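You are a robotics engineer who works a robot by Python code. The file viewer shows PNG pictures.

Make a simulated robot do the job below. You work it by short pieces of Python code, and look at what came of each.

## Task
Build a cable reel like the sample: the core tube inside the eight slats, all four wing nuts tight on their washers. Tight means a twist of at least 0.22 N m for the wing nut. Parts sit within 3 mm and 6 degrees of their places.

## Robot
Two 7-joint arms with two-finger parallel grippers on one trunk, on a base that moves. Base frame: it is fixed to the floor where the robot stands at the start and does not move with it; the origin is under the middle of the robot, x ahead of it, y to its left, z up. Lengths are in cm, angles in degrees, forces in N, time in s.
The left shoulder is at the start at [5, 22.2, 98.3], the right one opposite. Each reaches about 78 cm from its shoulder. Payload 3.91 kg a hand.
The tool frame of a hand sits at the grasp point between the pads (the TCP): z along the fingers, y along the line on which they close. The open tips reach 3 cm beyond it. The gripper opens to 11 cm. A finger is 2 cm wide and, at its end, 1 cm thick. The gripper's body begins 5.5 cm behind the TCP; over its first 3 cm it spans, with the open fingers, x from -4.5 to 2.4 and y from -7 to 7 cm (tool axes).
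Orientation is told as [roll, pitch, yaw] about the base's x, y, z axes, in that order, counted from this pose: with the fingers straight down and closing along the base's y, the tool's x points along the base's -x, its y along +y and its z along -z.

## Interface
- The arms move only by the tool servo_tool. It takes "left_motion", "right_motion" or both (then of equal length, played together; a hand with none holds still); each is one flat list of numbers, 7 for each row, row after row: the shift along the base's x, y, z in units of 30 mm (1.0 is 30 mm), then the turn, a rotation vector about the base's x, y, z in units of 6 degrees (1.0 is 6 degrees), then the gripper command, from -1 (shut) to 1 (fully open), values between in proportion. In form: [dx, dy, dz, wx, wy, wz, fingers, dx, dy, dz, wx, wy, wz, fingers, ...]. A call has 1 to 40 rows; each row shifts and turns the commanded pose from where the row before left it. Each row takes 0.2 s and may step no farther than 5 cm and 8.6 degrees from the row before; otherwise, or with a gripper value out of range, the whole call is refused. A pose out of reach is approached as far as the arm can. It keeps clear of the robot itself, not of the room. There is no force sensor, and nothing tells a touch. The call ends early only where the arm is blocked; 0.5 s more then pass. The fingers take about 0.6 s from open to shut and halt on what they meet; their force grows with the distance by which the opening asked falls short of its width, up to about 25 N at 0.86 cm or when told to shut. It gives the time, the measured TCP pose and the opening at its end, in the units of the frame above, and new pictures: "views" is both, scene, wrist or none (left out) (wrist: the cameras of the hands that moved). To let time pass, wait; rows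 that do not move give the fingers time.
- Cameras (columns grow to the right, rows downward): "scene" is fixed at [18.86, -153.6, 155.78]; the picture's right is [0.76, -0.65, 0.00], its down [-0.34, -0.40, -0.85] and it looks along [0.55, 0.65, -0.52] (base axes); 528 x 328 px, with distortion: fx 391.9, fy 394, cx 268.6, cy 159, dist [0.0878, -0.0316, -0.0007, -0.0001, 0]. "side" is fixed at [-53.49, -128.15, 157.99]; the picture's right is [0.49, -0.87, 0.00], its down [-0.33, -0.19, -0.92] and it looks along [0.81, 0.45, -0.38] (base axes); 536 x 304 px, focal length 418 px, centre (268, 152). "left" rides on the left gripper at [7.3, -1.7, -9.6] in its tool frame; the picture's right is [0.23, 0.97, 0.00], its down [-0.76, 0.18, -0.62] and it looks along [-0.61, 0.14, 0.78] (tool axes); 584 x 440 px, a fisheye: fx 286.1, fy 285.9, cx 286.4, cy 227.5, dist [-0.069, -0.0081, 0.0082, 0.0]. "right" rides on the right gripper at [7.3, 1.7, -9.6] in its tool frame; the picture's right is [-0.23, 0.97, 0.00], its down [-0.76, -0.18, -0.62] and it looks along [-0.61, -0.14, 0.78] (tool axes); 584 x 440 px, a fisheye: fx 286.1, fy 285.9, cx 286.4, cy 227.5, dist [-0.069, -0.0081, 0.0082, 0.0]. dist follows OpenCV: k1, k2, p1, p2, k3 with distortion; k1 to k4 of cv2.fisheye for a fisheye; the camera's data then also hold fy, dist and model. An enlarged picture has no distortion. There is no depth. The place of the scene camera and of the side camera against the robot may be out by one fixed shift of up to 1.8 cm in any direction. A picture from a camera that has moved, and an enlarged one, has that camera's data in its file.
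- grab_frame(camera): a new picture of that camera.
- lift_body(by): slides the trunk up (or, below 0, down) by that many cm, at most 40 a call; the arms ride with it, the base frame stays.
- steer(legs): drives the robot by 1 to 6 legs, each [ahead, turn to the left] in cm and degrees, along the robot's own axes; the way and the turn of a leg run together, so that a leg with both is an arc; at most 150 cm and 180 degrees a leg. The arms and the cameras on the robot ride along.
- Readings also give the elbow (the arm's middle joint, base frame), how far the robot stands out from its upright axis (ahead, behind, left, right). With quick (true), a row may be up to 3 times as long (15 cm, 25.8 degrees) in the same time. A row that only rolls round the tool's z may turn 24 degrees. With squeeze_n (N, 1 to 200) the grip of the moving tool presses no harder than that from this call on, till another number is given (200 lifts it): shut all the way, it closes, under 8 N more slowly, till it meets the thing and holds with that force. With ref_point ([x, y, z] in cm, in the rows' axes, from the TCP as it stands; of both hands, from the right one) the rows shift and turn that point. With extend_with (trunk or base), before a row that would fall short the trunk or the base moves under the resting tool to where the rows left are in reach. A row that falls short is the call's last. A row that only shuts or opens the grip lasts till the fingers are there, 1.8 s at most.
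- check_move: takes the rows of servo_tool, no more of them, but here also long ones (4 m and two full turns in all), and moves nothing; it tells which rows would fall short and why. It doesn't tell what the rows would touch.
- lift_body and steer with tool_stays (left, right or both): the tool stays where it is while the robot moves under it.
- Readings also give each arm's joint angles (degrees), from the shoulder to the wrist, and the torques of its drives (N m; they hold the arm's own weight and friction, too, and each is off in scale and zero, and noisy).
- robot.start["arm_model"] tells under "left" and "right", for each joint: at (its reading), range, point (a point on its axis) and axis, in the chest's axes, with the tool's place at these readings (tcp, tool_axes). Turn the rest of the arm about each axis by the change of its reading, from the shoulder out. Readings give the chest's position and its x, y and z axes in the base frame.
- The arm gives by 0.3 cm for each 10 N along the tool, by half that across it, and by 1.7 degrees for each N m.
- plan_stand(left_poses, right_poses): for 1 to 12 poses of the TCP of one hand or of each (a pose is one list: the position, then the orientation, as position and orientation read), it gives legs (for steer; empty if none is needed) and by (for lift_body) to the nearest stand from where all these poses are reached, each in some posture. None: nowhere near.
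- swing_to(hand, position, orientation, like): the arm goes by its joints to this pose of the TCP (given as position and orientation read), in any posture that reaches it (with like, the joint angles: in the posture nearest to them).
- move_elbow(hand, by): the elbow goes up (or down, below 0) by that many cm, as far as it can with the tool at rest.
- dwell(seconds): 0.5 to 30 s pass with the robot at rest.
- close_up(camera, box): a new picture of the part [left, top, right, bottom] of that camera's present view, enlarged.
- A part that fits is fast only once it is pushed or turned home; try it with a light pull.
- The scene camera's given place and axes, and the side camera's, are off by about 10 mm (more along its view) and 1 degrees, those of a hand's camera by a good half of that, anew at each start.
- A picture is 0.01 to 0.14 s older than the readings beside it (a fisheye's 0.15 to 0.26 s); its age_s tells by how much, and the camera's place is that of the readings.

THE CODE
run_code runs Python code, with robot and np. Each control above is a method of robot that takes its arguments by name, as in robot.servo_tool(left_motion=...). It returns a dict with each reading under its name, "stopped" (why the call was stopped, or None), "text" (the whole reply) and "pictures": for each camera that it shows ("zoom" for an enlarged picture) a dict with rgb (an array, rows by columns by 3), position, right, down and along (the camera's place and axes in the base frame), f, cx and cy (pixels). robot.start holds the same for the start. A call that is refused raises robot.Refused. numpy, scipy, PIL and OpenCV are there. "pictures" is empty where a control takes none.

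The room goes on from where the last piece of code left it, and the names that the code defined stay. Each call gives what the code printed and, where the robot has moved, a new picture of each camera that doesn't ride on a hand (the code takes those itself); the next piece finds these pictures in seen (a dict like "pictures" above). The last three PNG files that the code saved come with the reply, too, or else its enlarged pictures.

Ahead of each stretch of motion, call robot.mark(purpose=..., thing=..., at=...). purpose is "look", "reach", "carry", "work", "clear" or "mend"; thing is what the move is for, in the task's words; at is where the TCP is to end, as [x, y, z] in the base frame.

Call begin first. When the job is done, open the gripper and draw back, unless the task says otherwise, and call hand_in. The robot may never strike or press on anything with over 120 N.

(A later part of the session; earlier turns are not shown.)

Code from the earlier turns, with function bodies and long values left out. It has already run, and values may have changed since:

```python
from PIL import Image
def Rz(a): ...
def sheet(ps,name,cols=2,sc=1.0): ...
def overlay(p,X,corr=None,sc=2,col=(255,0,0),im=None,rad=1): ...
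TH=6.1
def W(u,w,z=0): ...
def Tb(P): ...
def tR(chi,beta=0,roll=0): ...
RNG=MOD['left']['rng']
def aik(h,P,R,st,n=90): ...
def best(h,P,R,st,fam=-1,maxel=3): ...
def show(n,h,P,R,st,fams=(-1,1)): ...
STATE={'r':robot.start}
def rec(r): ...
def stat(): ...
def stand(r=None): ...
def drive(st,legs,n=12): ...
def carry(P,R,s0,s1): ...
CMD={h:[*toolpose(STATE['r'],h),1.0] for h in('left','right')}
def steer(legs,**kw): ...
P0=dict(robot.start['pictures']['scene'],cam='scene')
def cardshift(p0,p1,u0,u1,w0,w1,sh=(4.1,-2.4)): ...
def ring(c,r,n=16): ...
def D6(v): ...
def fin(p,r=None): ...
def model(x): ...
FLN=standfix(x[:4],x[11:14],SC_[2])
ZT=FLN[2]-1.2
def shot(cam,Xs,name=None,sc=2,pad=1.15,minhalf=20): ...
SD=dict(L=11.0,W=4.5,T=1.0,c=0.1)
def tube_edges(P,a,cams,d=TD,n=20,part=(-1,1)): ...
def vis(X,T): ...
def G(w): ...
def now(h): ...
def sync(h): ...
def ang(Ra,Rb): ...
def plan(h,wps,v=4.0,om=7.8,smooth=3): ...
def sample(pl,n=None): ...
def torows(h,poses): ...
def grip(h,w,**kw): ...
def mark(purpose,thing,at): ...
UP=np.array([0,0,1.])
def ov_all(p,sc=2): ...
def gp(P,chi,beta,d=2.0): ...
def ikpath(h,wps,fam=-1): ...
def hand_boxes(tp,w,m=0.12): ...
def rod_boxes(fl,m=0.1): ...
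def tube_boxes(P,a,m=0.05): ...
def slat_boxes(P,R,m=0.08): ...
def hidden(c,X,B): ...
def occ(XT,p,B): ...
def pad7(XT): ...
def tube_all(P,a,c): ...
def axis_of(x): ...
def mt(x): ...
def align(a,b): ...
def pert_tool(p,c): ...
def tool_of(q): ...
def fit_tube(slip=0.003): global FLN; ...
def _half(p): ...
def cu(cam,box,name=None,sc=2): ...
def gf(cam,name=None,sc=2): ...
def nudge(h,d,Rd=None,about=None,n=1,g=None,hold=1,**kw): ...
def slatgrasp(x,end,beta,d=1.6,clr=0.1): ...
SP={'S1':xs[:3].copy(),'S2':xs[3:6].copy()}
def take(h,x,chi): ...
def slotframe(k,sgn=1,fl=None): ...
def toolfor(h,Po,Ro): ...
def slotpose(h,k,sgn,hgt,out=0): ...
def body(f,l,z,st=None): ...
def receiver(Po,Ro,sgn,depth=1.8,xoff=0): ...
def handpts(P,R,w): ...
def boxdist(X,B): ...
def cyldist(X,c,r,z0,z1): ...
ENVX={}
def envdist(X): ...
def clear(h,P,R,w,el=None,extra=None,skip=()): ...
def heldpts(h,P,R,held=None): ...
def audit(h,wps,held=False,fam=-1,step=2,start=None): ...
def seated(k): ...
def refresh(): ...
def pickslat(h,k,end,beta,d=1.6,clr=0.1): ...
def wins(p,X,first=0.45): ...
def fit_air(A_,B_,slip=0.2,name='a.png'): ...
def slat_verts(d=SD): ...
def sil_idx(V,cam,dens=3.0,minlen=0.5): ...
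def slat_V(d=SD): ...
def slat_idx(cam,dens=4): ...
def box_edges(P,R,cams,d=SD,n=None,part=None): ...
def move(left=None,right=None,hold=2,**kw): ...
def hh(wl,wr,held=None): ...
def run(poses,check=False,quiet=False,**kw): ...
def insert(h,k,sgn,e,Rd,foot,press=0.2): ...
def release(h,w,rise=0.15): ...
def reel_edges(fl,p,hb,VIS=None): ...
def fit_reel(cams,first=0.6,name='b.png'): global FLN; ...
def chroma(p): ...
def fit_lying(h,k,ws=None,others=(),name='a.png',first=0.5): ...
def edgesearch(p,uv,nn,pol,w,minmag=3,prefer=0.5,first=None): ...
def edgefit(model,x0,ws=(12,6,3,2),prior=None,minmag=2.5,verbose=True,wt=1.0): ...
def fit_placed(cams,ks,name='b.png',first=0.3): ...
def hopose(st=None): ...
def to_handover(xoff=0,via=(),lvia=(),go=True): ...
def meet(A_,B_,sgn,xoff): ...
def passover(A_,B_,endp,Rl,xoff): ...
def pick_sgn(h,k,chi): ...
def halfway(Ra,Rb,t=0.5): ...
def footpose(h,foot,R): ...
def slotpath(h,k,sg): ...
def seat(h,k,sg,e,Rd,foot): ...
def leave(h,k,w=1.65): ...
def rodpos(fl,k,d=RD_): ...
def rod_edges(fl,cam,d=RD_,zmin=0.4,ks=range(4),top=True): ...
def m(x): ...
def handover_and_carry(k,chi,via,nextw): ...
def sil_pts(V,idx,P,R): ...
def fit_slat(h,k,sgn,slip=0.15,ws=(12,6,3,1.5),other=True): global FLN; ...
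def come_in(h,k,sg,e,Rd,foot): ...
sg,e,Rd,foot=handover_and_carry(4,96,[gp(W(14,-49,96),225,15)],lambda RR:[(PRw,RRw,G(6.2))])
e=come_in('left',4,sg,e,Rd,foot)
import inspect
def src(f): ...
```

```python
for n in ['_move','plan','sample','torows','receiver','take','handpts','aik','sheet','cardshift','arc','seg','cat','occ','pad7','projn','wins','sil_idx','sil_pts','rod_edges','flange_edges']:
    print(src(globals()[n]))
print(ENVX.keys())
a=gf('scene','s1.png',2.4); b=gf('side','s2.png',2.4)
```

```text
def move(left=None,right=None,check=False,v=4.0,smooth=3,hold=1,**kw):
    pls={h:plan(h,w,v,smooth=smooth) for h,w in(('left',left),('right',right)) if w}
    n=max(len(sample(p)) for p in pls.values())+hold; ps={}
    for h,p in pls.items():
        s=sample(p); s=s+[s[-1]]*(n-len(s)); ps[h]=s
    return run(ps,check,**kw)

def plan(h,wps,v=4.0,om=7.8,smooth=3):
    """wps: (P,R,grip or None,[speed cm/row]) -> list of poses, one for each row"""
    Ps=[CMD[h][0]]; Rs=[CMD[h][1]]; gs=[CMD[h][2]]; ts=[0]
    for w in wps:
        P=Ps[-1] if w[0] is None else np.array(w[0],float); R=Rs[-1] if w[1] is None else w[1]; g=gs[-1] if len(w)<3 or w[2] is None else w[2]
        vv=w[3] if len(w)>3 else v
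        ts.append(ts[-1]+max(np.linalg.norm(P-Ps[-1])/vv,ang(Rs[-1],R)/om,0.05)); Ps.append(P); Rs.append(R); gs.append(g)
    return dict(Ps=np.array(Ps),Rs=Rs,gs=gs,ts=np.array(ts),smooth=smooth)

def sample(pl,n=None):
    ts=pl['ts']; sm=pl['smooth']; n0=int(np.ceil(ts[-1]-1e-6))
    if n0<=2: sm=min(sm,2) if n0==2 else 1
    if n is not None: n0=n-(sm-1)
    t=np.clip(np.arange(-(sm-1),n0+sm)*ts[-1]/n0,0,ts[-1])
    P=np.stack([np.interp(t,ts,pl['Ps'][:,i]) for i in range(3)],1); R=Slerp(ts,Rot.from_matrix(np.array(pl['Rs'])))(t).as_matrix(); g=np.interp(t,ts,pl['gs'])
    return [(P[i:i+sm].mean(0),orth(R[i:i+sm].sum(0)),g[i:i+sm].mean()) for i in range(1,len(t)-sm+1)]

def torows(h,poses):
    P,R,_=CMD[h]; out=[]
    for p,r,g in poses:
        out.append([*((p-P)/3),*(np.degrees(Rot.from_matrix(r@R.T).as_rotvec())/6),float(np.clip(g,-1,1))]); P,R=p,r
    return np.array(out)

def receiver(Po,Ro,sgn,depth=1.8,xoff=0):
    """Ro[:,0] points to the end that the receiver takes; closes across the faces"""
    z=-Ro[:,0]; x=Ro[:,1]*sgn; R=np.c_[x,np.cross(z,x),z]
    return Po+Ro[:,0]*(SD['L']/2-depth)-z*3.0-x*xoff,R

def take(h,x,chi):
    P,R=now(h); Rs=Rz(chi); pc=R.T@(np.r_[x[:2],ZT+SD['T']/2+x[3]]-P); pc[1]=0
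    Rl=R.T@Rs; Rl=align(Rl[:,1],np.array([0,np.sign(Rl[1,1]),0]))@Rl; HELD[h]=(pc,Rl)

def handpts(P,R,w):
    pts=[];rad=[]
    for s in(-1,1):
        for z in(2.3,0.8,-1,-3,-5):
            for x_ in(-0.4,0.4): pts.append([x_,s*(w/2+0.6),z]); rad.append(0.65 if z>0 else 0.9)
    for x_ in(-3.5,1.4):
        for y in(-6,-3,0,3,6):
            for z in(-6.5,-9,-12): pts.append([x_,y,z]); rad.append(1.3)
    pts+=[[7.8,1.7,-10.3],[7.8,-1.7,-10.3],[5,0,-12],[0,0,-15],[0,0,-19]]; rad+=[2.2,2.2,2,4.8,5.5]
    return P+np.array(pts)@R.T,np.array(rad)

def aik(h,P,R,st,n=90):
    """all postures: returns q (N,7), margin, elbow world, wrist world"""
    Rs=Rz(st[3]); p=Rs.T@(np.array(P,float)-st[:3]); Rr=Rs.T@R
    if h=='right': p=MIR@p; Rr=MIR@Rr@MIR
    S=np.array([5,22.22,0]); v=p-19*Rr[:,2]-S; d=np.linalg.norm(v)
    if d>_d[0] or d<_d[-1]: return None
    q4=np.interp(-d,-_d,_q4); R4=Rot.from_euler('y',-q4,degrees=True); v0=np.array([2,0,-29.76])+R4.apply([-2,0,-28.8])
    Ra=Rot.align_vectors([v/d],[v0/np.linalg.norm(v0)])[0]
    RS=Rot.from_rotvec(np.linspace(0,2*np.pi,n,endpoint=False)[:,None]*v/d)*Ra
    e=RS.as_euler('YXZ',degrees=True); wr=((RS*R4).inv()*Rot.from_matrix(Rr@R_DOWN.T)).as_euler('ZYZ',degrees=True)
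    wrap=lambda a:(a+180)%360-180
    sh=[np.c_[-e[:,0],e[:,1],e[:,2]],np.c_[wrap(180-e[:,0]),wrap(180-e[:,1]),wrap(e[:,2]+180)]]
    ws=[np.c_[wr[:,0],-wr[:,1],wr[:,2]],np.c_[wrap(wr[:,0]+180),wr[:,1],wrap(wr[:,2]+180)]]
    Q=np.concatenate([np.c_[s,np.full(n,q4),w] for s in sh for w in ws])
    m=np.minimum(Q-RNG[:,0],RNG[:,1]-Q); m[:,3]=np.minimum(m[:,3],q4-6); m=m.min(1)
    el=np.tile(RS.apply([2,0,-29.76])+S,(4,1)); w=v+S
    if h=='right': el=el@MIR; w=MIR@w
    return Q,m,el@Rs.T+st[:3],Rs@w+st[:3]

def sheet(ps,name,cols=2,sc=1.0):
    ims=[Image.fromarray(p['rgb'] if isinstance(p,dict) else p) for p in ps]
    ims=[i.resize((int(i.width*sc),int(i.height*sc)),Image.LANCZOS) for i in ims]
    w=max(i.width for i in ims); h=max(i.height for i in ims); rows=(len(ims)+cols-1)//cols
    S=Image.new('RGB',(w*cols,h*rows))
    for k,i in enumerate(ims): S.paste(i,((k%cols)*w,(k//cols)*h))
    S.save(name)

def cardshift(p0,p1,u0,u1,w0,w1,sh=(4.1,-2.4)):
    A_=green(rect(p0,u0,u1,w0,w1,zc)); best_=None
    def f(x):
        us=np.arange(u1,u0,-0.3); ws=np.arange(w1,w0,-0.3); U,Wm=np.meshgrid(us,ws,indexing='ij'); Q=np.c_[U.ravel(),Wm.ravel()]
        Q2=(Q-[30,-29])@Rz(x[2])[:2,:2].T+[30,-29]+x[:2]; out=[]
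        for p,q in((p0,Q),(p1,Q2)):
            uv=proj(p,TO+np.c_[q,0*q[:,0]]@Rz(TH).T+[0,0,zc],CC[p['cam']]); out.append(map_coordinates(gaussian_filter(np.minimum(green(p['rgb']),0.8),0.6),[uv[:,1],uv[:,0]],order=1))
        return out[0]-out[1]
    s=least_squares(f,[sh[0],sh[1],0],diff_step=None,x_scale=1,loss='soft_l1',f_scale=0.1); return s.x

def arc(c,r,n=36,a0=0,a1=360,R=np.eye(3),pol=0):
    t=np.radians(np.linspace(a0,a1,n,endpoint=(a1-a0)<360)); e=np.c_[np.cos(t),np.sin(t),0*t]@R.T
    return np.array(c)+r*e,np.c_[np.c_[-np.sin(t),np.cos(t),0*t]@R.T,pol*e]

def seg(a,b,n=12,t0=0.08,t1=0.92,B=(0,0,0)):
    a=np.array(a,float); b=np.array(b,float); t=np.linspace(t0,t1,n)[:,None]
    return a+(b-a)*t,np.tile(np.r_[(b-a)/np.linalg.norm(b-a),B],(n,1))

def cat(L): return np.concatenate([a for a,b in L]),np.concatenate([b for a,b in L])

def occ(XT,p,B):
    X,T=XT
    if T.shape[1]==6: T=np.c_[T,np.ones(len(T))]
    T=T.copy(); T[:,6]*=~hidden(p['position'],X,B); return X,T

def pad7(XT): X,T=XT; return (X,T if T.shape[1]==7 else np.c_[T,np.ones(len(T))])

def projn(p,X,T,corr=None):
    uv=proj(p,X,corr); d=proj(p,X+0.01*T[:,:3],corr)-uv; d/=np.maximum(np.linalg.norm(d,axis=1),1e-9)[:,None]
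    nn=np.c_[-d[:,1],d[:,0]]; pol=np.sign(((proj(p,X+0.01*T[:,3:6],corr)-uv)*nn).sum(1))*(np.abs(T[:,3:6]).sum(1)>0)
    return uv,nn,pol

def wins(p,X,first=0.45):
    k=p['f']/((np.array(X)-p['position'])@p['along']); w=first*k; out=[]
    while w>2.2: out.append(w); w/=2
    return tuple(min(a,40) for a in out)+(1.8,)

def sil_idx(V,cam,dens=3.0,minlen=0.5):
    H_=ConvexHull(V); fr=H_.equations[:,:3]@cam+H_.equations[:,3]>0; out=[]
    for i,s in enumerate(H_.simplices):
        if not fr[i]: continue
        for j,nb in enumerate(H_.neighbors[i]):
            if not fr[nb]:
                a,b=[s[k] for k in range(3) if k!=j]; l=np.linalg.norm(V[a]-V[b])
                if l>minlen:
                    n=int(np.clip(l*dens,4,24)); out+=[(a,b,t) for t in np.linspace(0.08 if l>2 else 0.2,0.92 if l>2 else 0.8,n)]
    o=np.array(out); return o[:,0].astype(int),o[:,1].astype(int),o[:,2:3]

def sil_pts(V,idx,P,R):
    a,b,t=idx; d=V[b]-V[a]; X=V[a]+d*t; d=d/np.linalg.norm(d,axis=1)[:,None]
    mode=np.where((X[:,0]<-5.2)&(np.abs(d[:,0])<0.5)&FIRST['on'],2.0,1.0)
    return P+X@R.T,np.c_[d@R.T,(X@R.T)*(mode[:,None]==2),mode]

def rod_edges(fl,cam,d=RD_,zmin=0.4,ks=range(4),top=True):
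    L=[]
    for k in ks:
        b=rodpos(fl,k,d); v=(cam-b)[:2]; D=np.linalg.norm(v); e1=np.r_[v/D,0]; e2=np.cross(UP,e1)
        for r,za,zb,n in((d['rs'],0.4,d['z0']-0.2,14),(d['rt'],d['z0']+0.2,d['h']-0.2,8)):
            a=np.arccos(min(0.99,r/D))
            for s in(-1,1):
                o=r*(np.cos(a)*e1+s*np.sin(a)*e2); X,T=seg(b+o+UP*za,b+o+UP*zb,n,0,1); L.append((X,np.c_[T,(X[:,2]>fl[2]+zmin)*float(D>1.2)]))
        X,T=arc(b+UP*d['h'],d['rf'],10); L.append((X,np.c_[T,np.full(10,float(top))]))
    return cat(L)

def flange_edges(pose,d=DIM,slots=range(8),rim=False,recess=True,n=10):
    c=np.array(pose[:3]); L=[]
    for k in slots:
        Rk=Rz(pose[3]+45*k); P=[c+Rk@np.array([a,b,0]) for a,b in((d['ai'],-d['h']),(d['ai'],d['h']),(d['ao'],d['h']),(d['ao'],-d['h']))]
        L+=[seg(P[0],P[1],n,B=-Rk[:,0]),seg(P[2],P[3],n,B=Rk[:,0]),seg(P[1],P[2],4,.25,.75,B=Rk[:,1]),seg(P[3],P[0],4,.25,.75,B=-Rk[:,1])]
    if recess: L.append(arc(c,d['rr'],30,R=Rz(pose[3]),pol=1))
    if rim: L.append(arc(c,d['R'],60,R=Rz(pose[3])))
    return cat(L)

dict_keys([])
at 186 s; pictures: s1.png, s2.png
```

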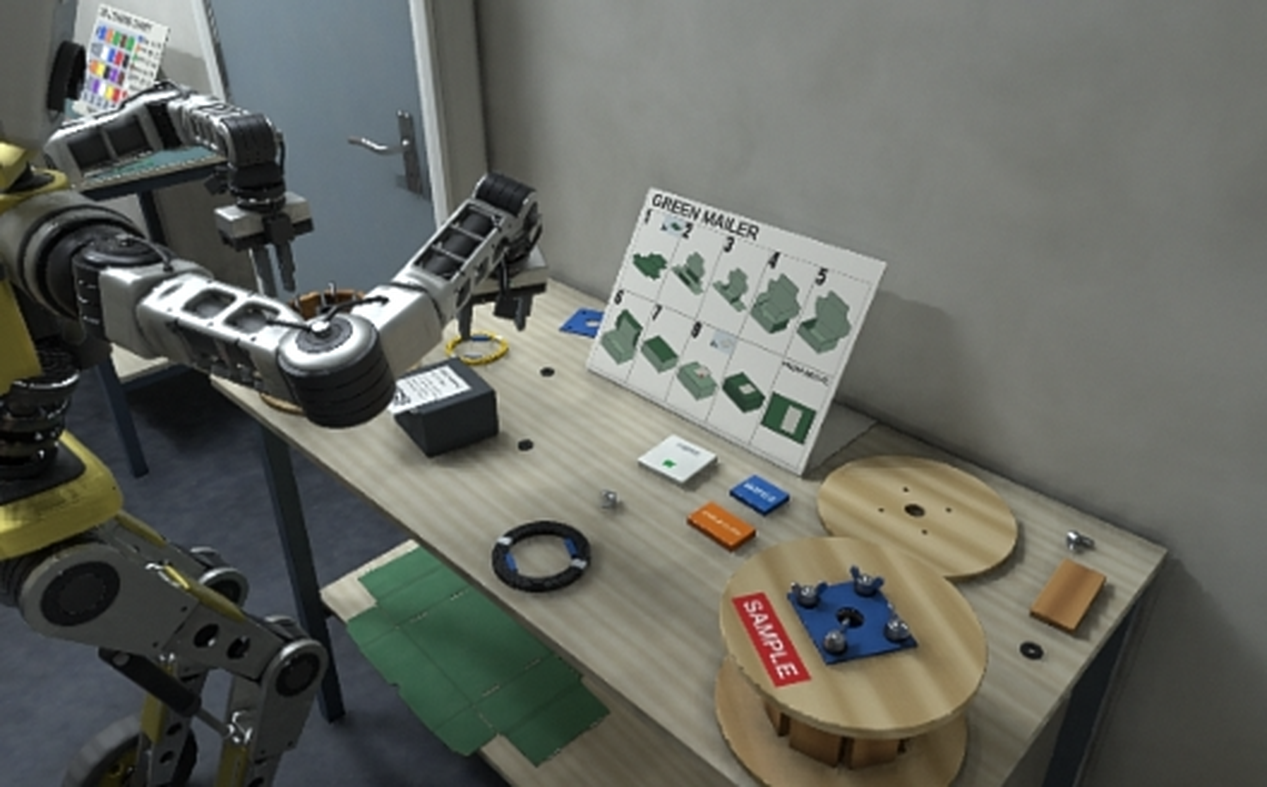

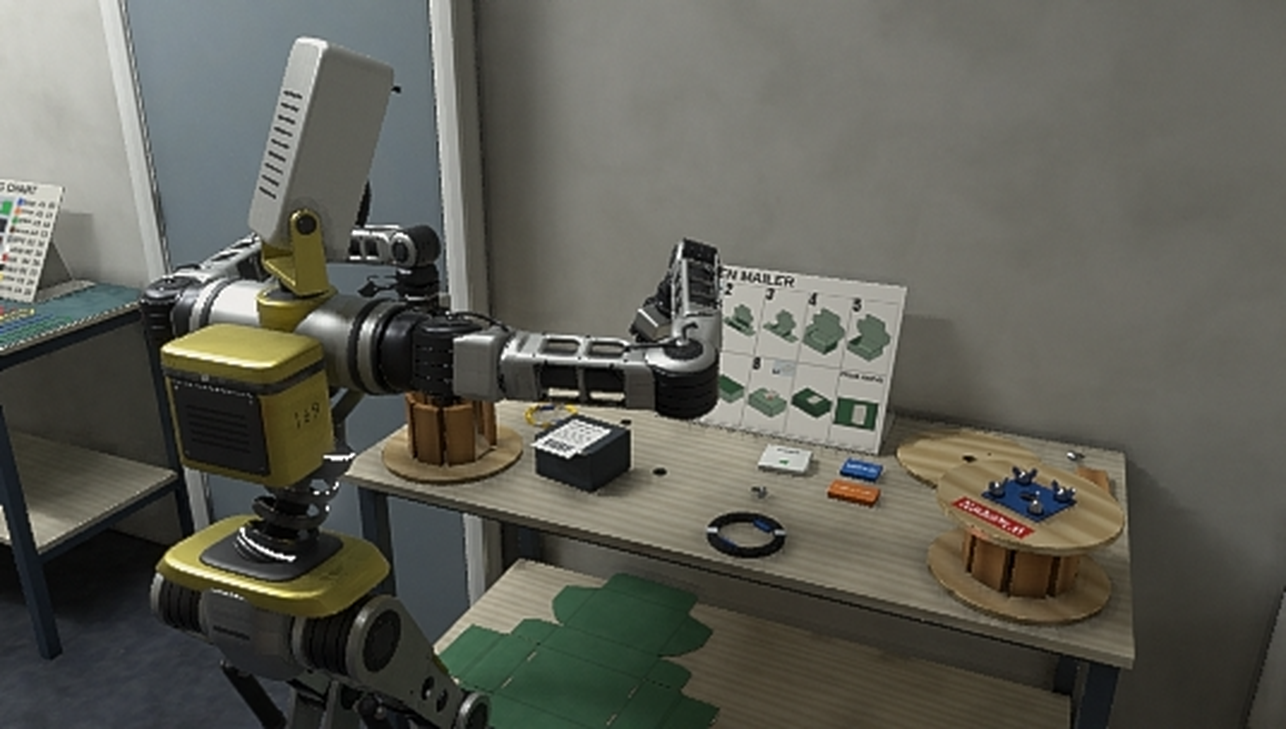

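```python
def STD(u,w,phi,z=112.4): return np.r_[W(u,w,z),phi+TH]
SP['S8']=np.array([108.4,-123.7,190.])
TF=np.array([107.15,-104.25,ZT+1.2,6.0])
def fgrasp(c,lean,beta,high,side,d=0.5,y0=6.6):
    """lean: world azimuth toward which the wrist leans; side: +1 rim finger at lean+90"""
    R=tR(lean+180,-beta) if high else tR(lean,beta); xc=-1 if high else 1
    e=Rz(lean)[:,0]; off=d*(np.tan(np.radians(beta))-1/np.tan(np.radians(beta)))/2
    corner=np.array(c[:3])+Rz(lean+90*side)[:,0]*y0-UP*d-e*off
    return corner-R@[xc,0,3],R
for st in (STD(-22.3,-68,18),STD(-22.3,-68,5),STD(-22.3,-68,18,118)):
    print('stand',Tb(st[:3]),st[3]-TH)
    for b in(20,30,40):
        P,R=slatgrasp(SP['S8'],1,b); show('S8 b%d'%b,'right',P,R,st); o=best('right',P,R,st,-1,8)
        if o: print('     clear',clear('right',P,R,6.2,o[2][0],skip=('table',)))
    for high in(0,1):
        for b in(35,45):
            P,R=fgrasp(TF,186,b,high,1); show('TF hi%d b%d'%(high,b),'right',P,R,st); o=best('right',P,R,st,-1,8)
            if o: print('     clear',clear('right',P,R,11,o[2][0],skip=('table',)))
top=np.r_[FLN[:2],91.95]
for st in (STD(-23.7,-15.1,2),STD(-26,-15,15),STD(-26,-22,20)):
    print('stand',Tb(st[:3]),st[3]-TH)
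    for lean in(186.2,276.2):
        for high in(0,1):
            P,R=fgrasp(top,lean,40,high,1); show('put %d hi%d'%(lean,high),'right',P,R,st)
```

```text
stand [-22.3 -68.  112.4] 18.0
S8 b20         right | 43 [ 33  65 -18  50  69 -70 -16] el [   6 -110  102] | 43 [ 78  27 101  50 114  71 111] el [ 18 -94 107]
     clear (-0.1, 'sample')
S8 b30         right | 55 [ 12  67  -2  61  72 -59 -13] el [   2 -112  101] | 39 [ 79  24 106  61 124  69  98] el [ 18 -93 107]
     clear (-1.3, 'sample')
S8 b40         right | 62 [ -2  60  16  68  68 -52 -16] el [  -1 -112   98] | 31 [ 84  24 115  68 131  66  82] el [ 18 -93 109]
     clear (-4.2, 'sample')
TF hi0 b35     right | 67 [ 41  71 -51  76  63 -47  26] el [   6 -111  105] | 27 [ 91   4 117  76 122  52  98] el [ 19 -82 112]
     clear (-0.1, 'sample')
TF hi0 b45     right | 61 [ 11  53   0  82  41 -52  15] el [   2 -108   95] | 34 [  61   78  -84   82 -129   29 -131] el [   5 -113  108]
     clear (-7.4, 'sample')
TF hi1 b35     right | 30 [ 44   8  55  76 -10 -80 140] el [ 11 -86  92] | 53 [  73   74  -93   76 -109   38   32] el [   7 -111  109]
     clear (-2.8, 'sample')
TF hi1 b45     right | 44 [  73   77  -99   82   51  -27 -127] el [   6 -112  110] | 34 [  61   78  -84   82 -129   29   49] el [   5 -113  108]
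     clear (-1.8, 'sample')
stand [-22.3 -68.  112.4] 5.0
S8 b20         right | 23 [ 59  38 -10  30  37 -74 -27] el [   7 -106  102] | 23 [ 86  22 123  30  81  59 125] el [  12 -100  109]
     clear (-0.7, 'sample')
S8 b30         right | 42 [ 44  39   1  48  39 -71 -26] el [   4 -107   97] | 36 [ 83  14 111  48 112  59 106] el [ 13 -96 108]
     clear (-5.5, 'sample')
S8 b40         right | 52 [ 33  40   5  58  46 -63 -25] el [   0 -108   94] | 33 [ 83  11 112  58 129  60  92] el [ 14 -95 108]
     clear (-7.1, 'sample')
TF hi0 b35     right | 56 [ 49  43 -39  62  48 -59  12] el [   4 -107   99] | 19 [  91   48 -122   62  -91   30 -153] el [   8 -109  112]
     clear (-3.7, 'sample')
TF hi0 b45     right | 64 [ 39  43 -29  70  41 -50  14] el [   2 -108   96] | 37 [  80   55 -105   70 -121   27 -135] el [   5 -111  109]
     clear (-6.5, 'sample')
TF hi1 b35     right | 24 [ 50   2  40  62 -11 -73 147] el [  8 -90  94] | 55 [  73   51  -88   62 -108   42   24] el [   6 -110  107]
     clear (-5.1, 'sample')
TF hi1 b45     right | 37 [  80   55 -105   70   59  -27 -135] el [   5 -111  109] | 42 [  80   55 -105   70 -121   27   45] el [   5 -111  109]
     clear (-2.1, 'sample')
stand [-22.3 -68.  118. ] 18.0
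S8 b20         right | 35 [ 31  52   4  41  47 -70 -26] el [   7 -106  103] | 35 [ 73  30 110  41 111  63 113] el [ 17 -96 110]
     clear (0.3, 'sample')
S8 b30         right | 47 [ 17  49  17  54  50 -64 -26] el [   3 -107  100] | 35 [ 73  26 112  54 127  62  97] el [ 17 -94 110]
     clear (-2.0, 'sample')
S8 b40         right | 54 [  7  47  24  61  56 -55 -29] el [   0 -107   99] | 28 [  66   80 -107   61  -42   15  143] el [   4 -113  115]
     clear (-3.9, 'sample')
TF hi0 b35     right | 63 [ 22  56 -19  70  50 -51  15] el [   5 -108  103] | 29 [  80   68 -115   70 -105   25 -143] el [   9 -109  115]
     clear (-1.0, 'sample')
TF hi0 b45     right | 68 [ 11  48  -2  75  39 -45  12] el [   2 -107   99] | 29 [  27   68  -45   75 -135   30 -140] el [   4 -111  107]
     clear (-4.1, 'sample')
TF hi1 b35     right | 31 [ 40   8  56  70  -7 -72 141] el [ 10 -87  96] | 52 [  62   70  -88   70 -111   31   33] el [   8 -110  112]
     clear (-3.0, 'sample')
TF hi1 b45     right | 52 [  60   72  -92   75   42  -21 -119] el [   7 -111  112] | 29 [  27   68  -45   75 -135   30   40] el [   4 -111  107]
     clear (-1.2, 'sample')
stand [-23.7 -15.1 112.4] 2.0
put 186 hi0    right |  5 [  77   28  -88  139   40 -108  103] el [  9 -49 106] |  5 [  77   28  -88  139 -140  108  -77] el [  9 -49 106]
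put 186 hi1    right |  5 [  77   28  -88  139   40 -108  -77] el [  9 -49 106] |  5 [  77   28  -88  139 -140  108  103] el [  9 -49 106]
put 276 hi0    right | 40 [ 61  34 -59 104  88 -72 -28] el [  6 -52 101] | 26 [  95   38 -103  104  -67   44  146] el [  7 -53 114]
put 276 hi1    right | 26 [  95   38 -103  104  113  -44  146] el [  7 -53 114] | 40 [ 61  34 -59 104 -92  72 -28] el [  6 -52 101]
stand [-26.  -15.  112.4] 15.000000000000002
put 186 hi0    right | no | no
put 186 hi1    right | no | no
put 276 hi0    right | 33 [ 43  43 -35 111  82 -81 -27] el [  5 -50  97] | 24 [ 101   56 -110  111  -67   42  147] el [  8 -53 115]
put 276 hi1    right | 24 [ 101   56 -110  111  113  -42  147] el [  8 -53 115] | 33 [ 43  43 -35 111 -98  81 -27] el [  5 -50  97]
stand [-26.  -22.  112.4] 20.0
put 186 hi0    right |  5 [  91   31 -100  138   51 -107  124] el [ 16 -45 112] |  5 [  91   31 -100  138 -129  107  -56] el [ 16 -45 112]
put 186 hi1    right |  5 [  91   31 -100  138   51 -107  -56] el [ 16 -45 112] |  5 [  91   31 -100  138 -129  107  124] el [ 16 -45 112]
put 276 hi0    right | 33 [ 44  39 -37 111  75 -80 -19] el [  9 -52  96] | 16 [  35   24  -21  111 -115   96  155] el [  7 -46  91]
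put 276 hi1    right | 16 [ 35  24 -21 111  65 -96 155] el [  7 -46  91] | 33 [  44   39  -37  111 -105   80  -19] el [  9 -52  96]
at 186 s; pictures: none, as the robot has not moved
```

```python
print(RNG)
_envdist=envdist
SC=np.array([76,-117.5]); print(Tb(np.r_[SC,90]))
def envdist(X):
    D=_envdist(X); D['sample']=np.minimum(cyldist(X,SC,12.1,80,92.6),cyldist(X,SC,6.3,80,95.7)); return D
def swv(h,P,R,st,fam=-1,w=6,skip=('table',),every=2):
    o=aik(h,P,R,st)
    if o is None: return []
    Q,m,el,wr=o; ok=np.where((m>0)&(np.sign(Q[:,5])==fam)&(Q[:,1]<110))[0]; out=[]
    for i in ok[::every]: out.append((m[i],clear(h,P,R,w,el[i],skip=skip),Q[i],el[i]))
    return out
def bestc(n,h,P,R,st,fam=-1,w=6):
    L=swv(h,P,R,st,fam,w)
    if not L: print(n,'no'); return
    m,c,q,el=max(L,key=lambda a:min(a[0],a[1][0]*10)); print('%-22s'%n,int(m),c,q.round().astype(int),Tb(el).round().astype(int))
for z in(112.4,118,123):
    st=STD(-22.3,-68,18,z); print('z',z)
    for b in(15,20,30):
        P,R=slatgrasp(SP['S8'],1,b); bestc('S8 b%d'%b,'right',P,R,st)
    for lean in(130,150,170,186):
        P,R=fgrasp(TF,lean,38,0,1); bestc('TF lean%d'%lean,'right',P,R,st,w=11)
    st=STD(-24,-15,0,z)
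    for lean in(220,240,260,276):
        P,R=fgrasp(top,lean,38,0,1); bestc('put lean%d'%lean,'right',P,R,st,w=11)
```

```text
[[ -66.  170.]
 [ -23.  147.]
 [-147.  147.]
 [   2.  144.]
 [-164.  164.]
 [-115.  115.]
 [-172.  172.]]
[  12.675 -107.254   90.   ]
z 112.4
S8 b15                 35 (4.1, 'sample') [ 72  70 -89  42 102 -61 -17] [   9 -110  109]
S8 b20                 43 (4.6, 'sample') [  79   75 -102   50  108  -51  -15] [   7 -111  110]
S8 b30                 55 (3.2, 'sample') [ 68  82 -91  61 106 -38 -13] [   4 -114  110]
TF lean130             34 (4.6, 'sample') [  87   62 -113   87   51  -76  113] [  12 -107  111]
TF lean150             26 (3.7, 'sample') [  93   68 -121   90   48  -59   97] [  10 -109  112]
TF lean170             37 (2.1, 'sample') [  84   75 -109   86   50  -44   70] [   7 -111  111]
TF lean186             26 (4.2, 'sample') [ 90   4 118  78 -52 -52 -87] [ 19 -82 112]
put lean220            0 (-2.5, 'rods') [  17  -12  -18  132    4 -114  -13] [ -9 -30  85]
put lean240            0 (-2.5, 'rods') [  24   -7  -14  123   24 -114  -22] [ -5 -33  86]
put lean260            0 (-2.5, 'rods') [  31   -4  -13  111   39 -114  -34] [ -2 -34  88]
put lean276            0 (-2.5, 'rods') [  37   -4  -15  101   48 -115  -45] [  0 -35  90]
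z 118
S8 b15                 25 (2.7, 'sample') [ 43  56 -22  31  62 -68 -25] [   9 -107  107]
S8 b20                 35 (3.9, 'sample') [ 44  66 -52  41  89 -55 -19] [   7 -110  109]
S8 b30                 47 (3.2, 'sample') [ 39  75 -62  54 103 -37 -17] [   4 -112  111]
TF lean130             40 (4.9, 'sample') [ 67  59 -94  80  42 -75 112] [  12 -106  111]
TF lean150             50 (3.9, 'sample') [ 67  66 -97  83  39 -58  96] [   9 -109  112]
TF lean170             45 (3.3, 'sample') [  69   70 -101   80   44  -39   75] [   8 -110  113]
TF lean186             41 (3.6, 'sample') [  72   70 -106   72   65  -24   43] [   8 -110  114]
put lean220            12 (-2.5, 'rods') [   7  -10  -18  129    3 -102  -16] [-14 -31  89]
put lean240            9 (-2.5, 'rods') [  14   -9  -12  120   19 -106  -31] [-10 -32  90]
put lean260            4 (-2.5, 'rods') [  22  -10   -9  109   30 -110  -47] [ -6 -32  92]
put lean276            0 (-2.5, 'rods') [  28  -12   -8   99   34 -115  -59] [ -4 -31  93]
z 123
S8 b15 no
S8 b20                 20 (3.6, 'sample') [ 37  50  -5  26  53 -60 -32] [   9 -105  109]
S8 b30                 36 (3.2, 'sample') [ 28  65 -42  43  96 -38 -25] [   5 -110  111]
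TF lean130             45 (6.4, 'sample') [ 60  54 -93  72  40 -69 114] [  12 -104  114]
TF lean150             52 (4.6, 'sample') [ 59  61 -94  76  36 -53  99] [  10 -107  115]
TF lean170             49 (3.6, 'sample') [ 60  65 -97  72  40 -34  79] [   9 -109  116]
TF lean186             46 (4.1, 'sample') [  62   64 -101   63   63  -18   44] [   9 -108  116]
put lean220            13 (-2.5, 'rods') [  0  -9 -17 125   3 -91 -19] [-17 -32  94]
put lean240            14 (-2.5, 'rods') [  8  -9 -11 116  18 -97 -36] [-13 -32  94]
put lean260            12 (-2.5, 'rods') [  17   -9   -9  105   28 -103  -53] [ -9 -32  95]
put lean276            6 (-2.5, 'rods') [  23  -11   -8   95   32 -108  -65] [ -6 -31  97]
at 186 s; pictures: none, as the robot has not moved
```

```python
CARD=np.array([[6.0,-19],[5.3,-30],[4.6,-36],[4.6,-43],[4.6,-48],[4.6,-52],[8.1,-60],[8.1,-65],[8.1,-70],[8.1,-75],[4,-1],[4,-5]])
def drivecheck(legs,dz=0,extra={}):
    s0=stand(); path=drive(s0,legs); T=Tb(np.c_[path[:,:2],path[:,0]*0])
    print('end',T[-1,:2].round(1),(path[-1,2]-TH).round(1),'card',(np.linalg.norm(T[:,None,:2]-CARD[None],axis=2).min(0)-29.3).round(1),'other',(np.linalg.norm(T[:,:2]-[-48,-86],axis=1).min()-29.3).round(1))
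    for h in('left','right'):
        P,R=now(h); el=np.array(STATE['r'][h+'_elbow']); o=[]
        for x,y,a in path:
            s1=np.array([x,y,s0[2]+dz,a]); P1,R1=carry(P,R,s0,s1); e1,_=carry(el,R,s0,s1); ex=None
            if h in extra: ex=np.array([carry(q,R,s0,s1)[0] for q in extra[h]])
            o.append(clear(h,P1,R1,STATE['r'][h+'_width'],e1,ex))
        print(h,min(o),[a[0] for a in o[::4]])
print([k for k in STATE['r'] if 'elbow' in k])
legs=[[-5.3,89.5],[-31,0],[-18.5,21],[0,-94]]
drivecheck(legs,5.5)
```

```text
['left_elbow', 'right_elbow']
end [-22.4 -67.5] 18.3 card [1.  2.6 1.8 1.6 1.5 1.1 2.1 1.3 1.3 2.1 2.1 0.5] other 2.3
left (8.0, 'rods') [8.0, 18.4, 28.4, 35.3, 34.3, 33.6, 34.4, 36.9, 38.5, 36.2, 23.9, 16.8]
right (10.2, 'rods') [16.5, 12.4, 17.9, 17.7, 17.8, 12.7, 10.5, 12.2, 14.7, 11.8, 16.4, 12.9]
at 186 s; pictures: none, as the robot has not moved
```

```python
PCARD=gf('scene')
mark('reach','slat',slatgrasp(SP['S8'],1,22)[0])
r=rec(robot.lift_body(by=5.3)); print(r['stopped'])
r=steer([[-5.4,89.5],[-31,0]]); print(r['stopped']); stat()
drivecheck([[-18.5,21],[0,-94]])
```

```text
None
stand [-26.625 -50.104 117.66 ] 90.9
None
left [27.36, -34.12, 104.71] [0.1, 0.3, 5.4] w 1.68 q [ 94  15 -82 115  98 -97   9] el [-55. -16. 120.]
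right [61.82, -20.36, 107.04] [0.2, -25.1, 163.9] w 6.2 q [ 82  83 -68 104 110 -86 -45] el [ 25. -39. 118.]
t 193.3 base [31.26, -65.11, 96.8] chest [30.85, -64.85, 117.66] out [45.4, 29.3, 33.7, 57.4]
end [-23.  -68.1] 17.9 card [16.8  9.2  5.6  3.1  2.1  1.7  2.8  1.9  1.8  2.5 29.9 26.5] other 1.4
left (17.1, 'box') [34.7, 37.1, 38.8, 36.5, 24.1, 17.1]
right (10.3, 'rods') [10.5, 12.3, 14.6, 12.0, 16.3, 13.5]
at 193 s; pictures: scene, side
```

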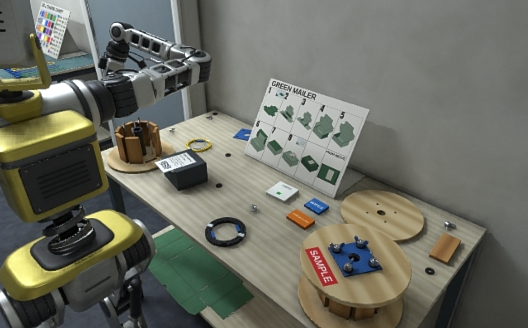

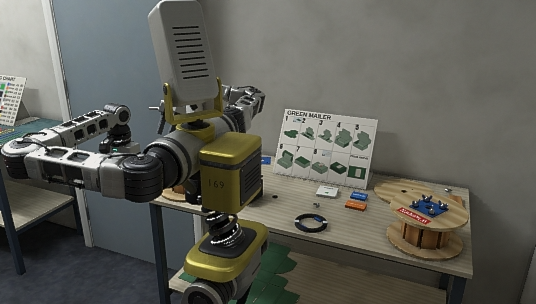

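```python
legs=[[-17.8,23],[0,-96]]; drivecheck(legs)
r=steer(legs); print(r['stopped']); stat()
print(cardshift(P0,gf('scene'),-2,21,-62,1))
gf('right','a.png',1.6)
```

```text
end [-22.8 -67.4] 17.9 card [16.8  9.2  5.6  3.   2.1  1.7  2.5  1.7  1.7  2.6 29.8 26.4] other 2.0
left (16.7, 'box') [34.8, 37.4, 39.3, 37.1, 24.6, 16.7]
right (10.2, 'rods') [10.5, 12.7, 15.7, 12.8, 16.2, 13.3]
stand [-22.934 -67.606 117.8  ] 15.0
None
left [65.36, -70.87, 104.69] [0.0, 0.5, -70.6] w 1.68 q [ 94  15 -82 115  98 -97   9] el [  3. -32. 120.]
right [87.3, -100.98, 107.01] [0.5, -25.1, 88.0] w 6.2 q [ 81  83 -68 104 110 -86 -45] el [   0. -115.  118.]
t 199.0 base [36.47, -81.91, 21.2] chest [36.38, -81.86, 117.8] out [45.5, 29.3, 33.7, 57.4]
[ 5.935 -4.193 -5.487]
at 199 s; pictures: scene, side, a.png
```

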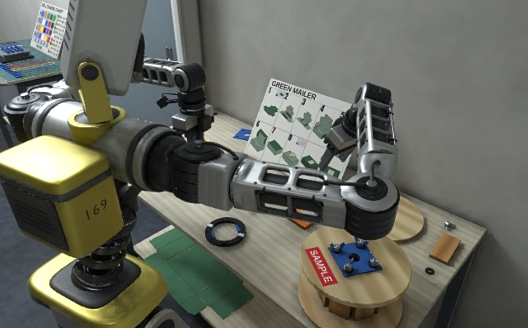

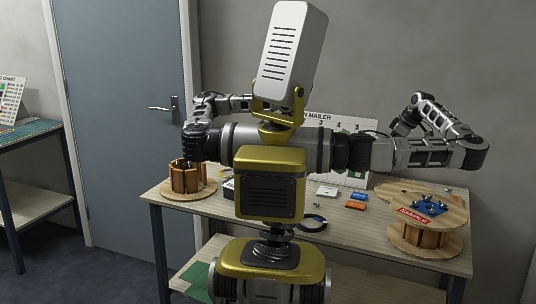

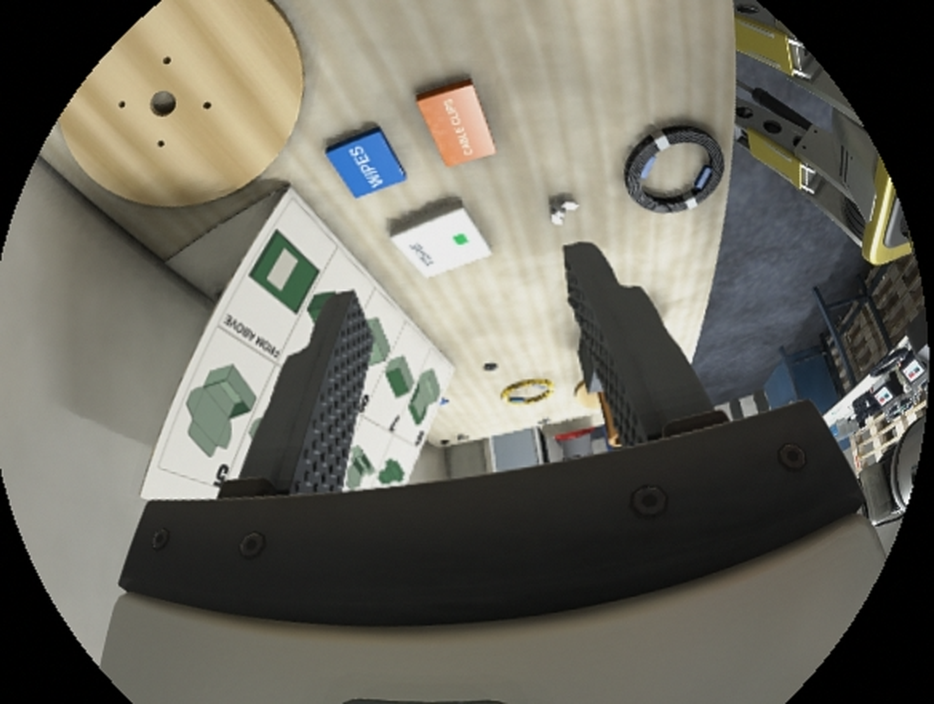

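```python
a=gf('scene'); sheet([PCARD['rgb'][220:328,140:270],a['rgb'][220:328,140:270]],'b.png',sc=4)
c=np.r_[SP['S8'][:2],ZT+.6]
p=shot('scene',ring(c,9)); m=lambda x:[(p,*pad7(box_edges(np.r_[x[:2],ZT+SD['T']/2],Rz(x[2]),p['position'])),None)]
x,sd,_=edgefit(m,SP['S8'],(16,8,4,2)); print(x,Tb(np.r_[x[:2],80])); SP['S8']=x.copy()
Image.fromarray(overlay(p,m(x)[0][1],None,1)).save('a.png')
Pg,Rg=slatgrasp(SP['S8'],1,24); st=stand(); bestc('S8','right',Pg,Rg,st)
for h in('left','right'): sync(h)
wr=[(Pg-Rg[:,2]*4+UP*9,halfway(CMD['right'][1],Rg,0.85),G(6.2)),(Pg-Rg[:,2]*3+UP*1.5,Rg,None,3)]
audit('right',wr); move(right=wr,check=True)
```

```text
edges ['81/90/92 m0.34']
[ 108.266 -123.772  190.041] [  44.092 -116.919   80.   ]
S8                     34 (3.9, 'sample') [ 53  65 -66  40  97 -49 -21] [   6 -110  110]
right 34/12.7 36/10.3 40/8.3 45/8.2 52/9.4 49/6.6 47/3.3sa 46/3.0sa
16 rows: every row is in reach
at 199 s; pictures: scene, side, b.png, a.png
```

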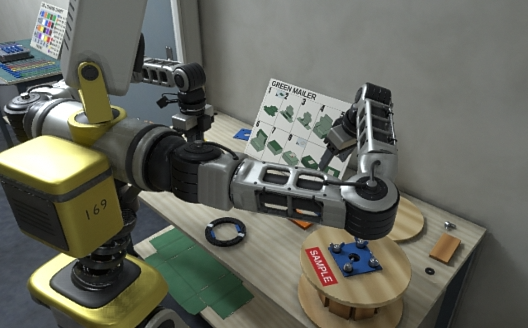

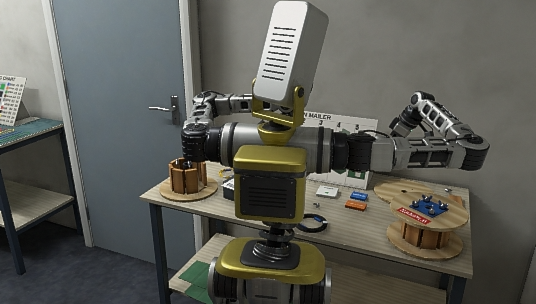

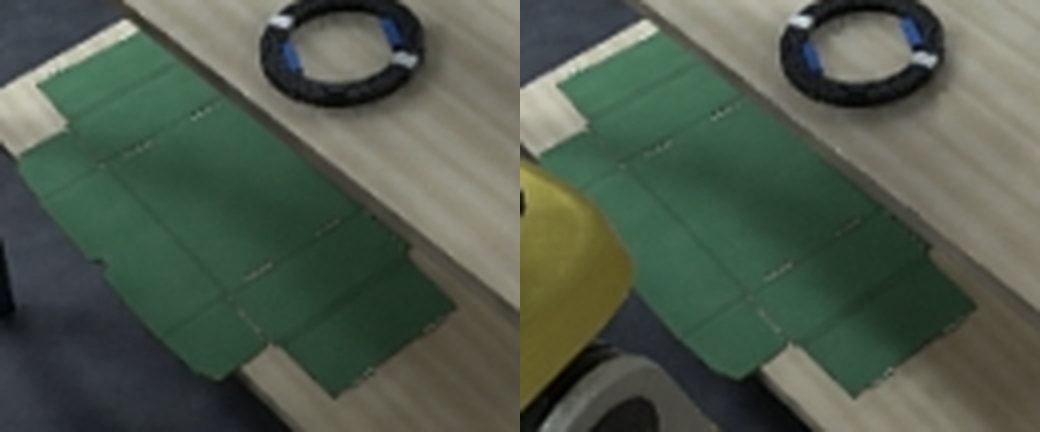

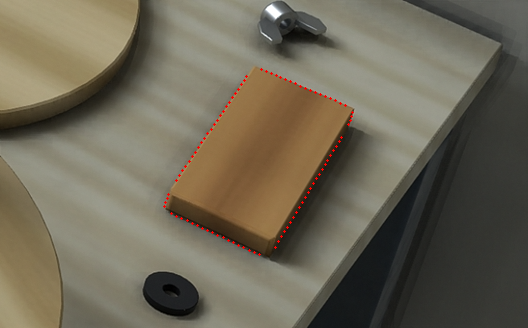

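```python
wr=[(Pg-Rg[:,2]*4+UP*9,halfway(CMD['right'][1],Rg,0.85),G(6.2)),(Pg-Rg[:,2]*3+UP*2.0,Rg,None,3)]
mark('reach','slat',Pg); move(right=wr,check='go'); stat()
el=np.array(STATE['r']['right_elbow']); print(el,Tb(el),clear('right',*now('right'),6.2,el,skip=('table',)))
x=fit_lying('right','S8',first=0.8)
sheet([shot('scene',ring(np.r_[SC,97],22)),gf('right')],'b.png',sc=1.3)
```

```text
right t=202.3 err [ 0.07  0.02 -0.21  0.02 -0.23 -0.03] w 6.2 q [ 63  74 -80  53 100 -49 -14]
left [65.36, -70.88, 104.69] [0.0, 0.5, -70.5] w 1.68 q [ 94  15 -82 115  97 -97   9] el [  3. -32. 120.]
right [102.9, -124.69, 87.72] [0.0, -24.2, 10.0] w 6.2 q [ 63  74 -80  53 100 -49 -14] el [   3. -112.  113.]
t 202.3 base [36.47, -81.91, 21.2] chest [36.51, -81.7, 117.66] out [49.4, 29.3, 33.7, 69.4]
[  67.37 -123.46  113.22] [   3.46  -112.263  113.22 ] (3.1, 'sample')
edges ['66/77/91 m0.24']
S8 [ 108.974 -123.664  190.246   -0.026] moved [0.71 0.11 0.21]
at 202 s; pictures: scene, side, a.png, b.png
```

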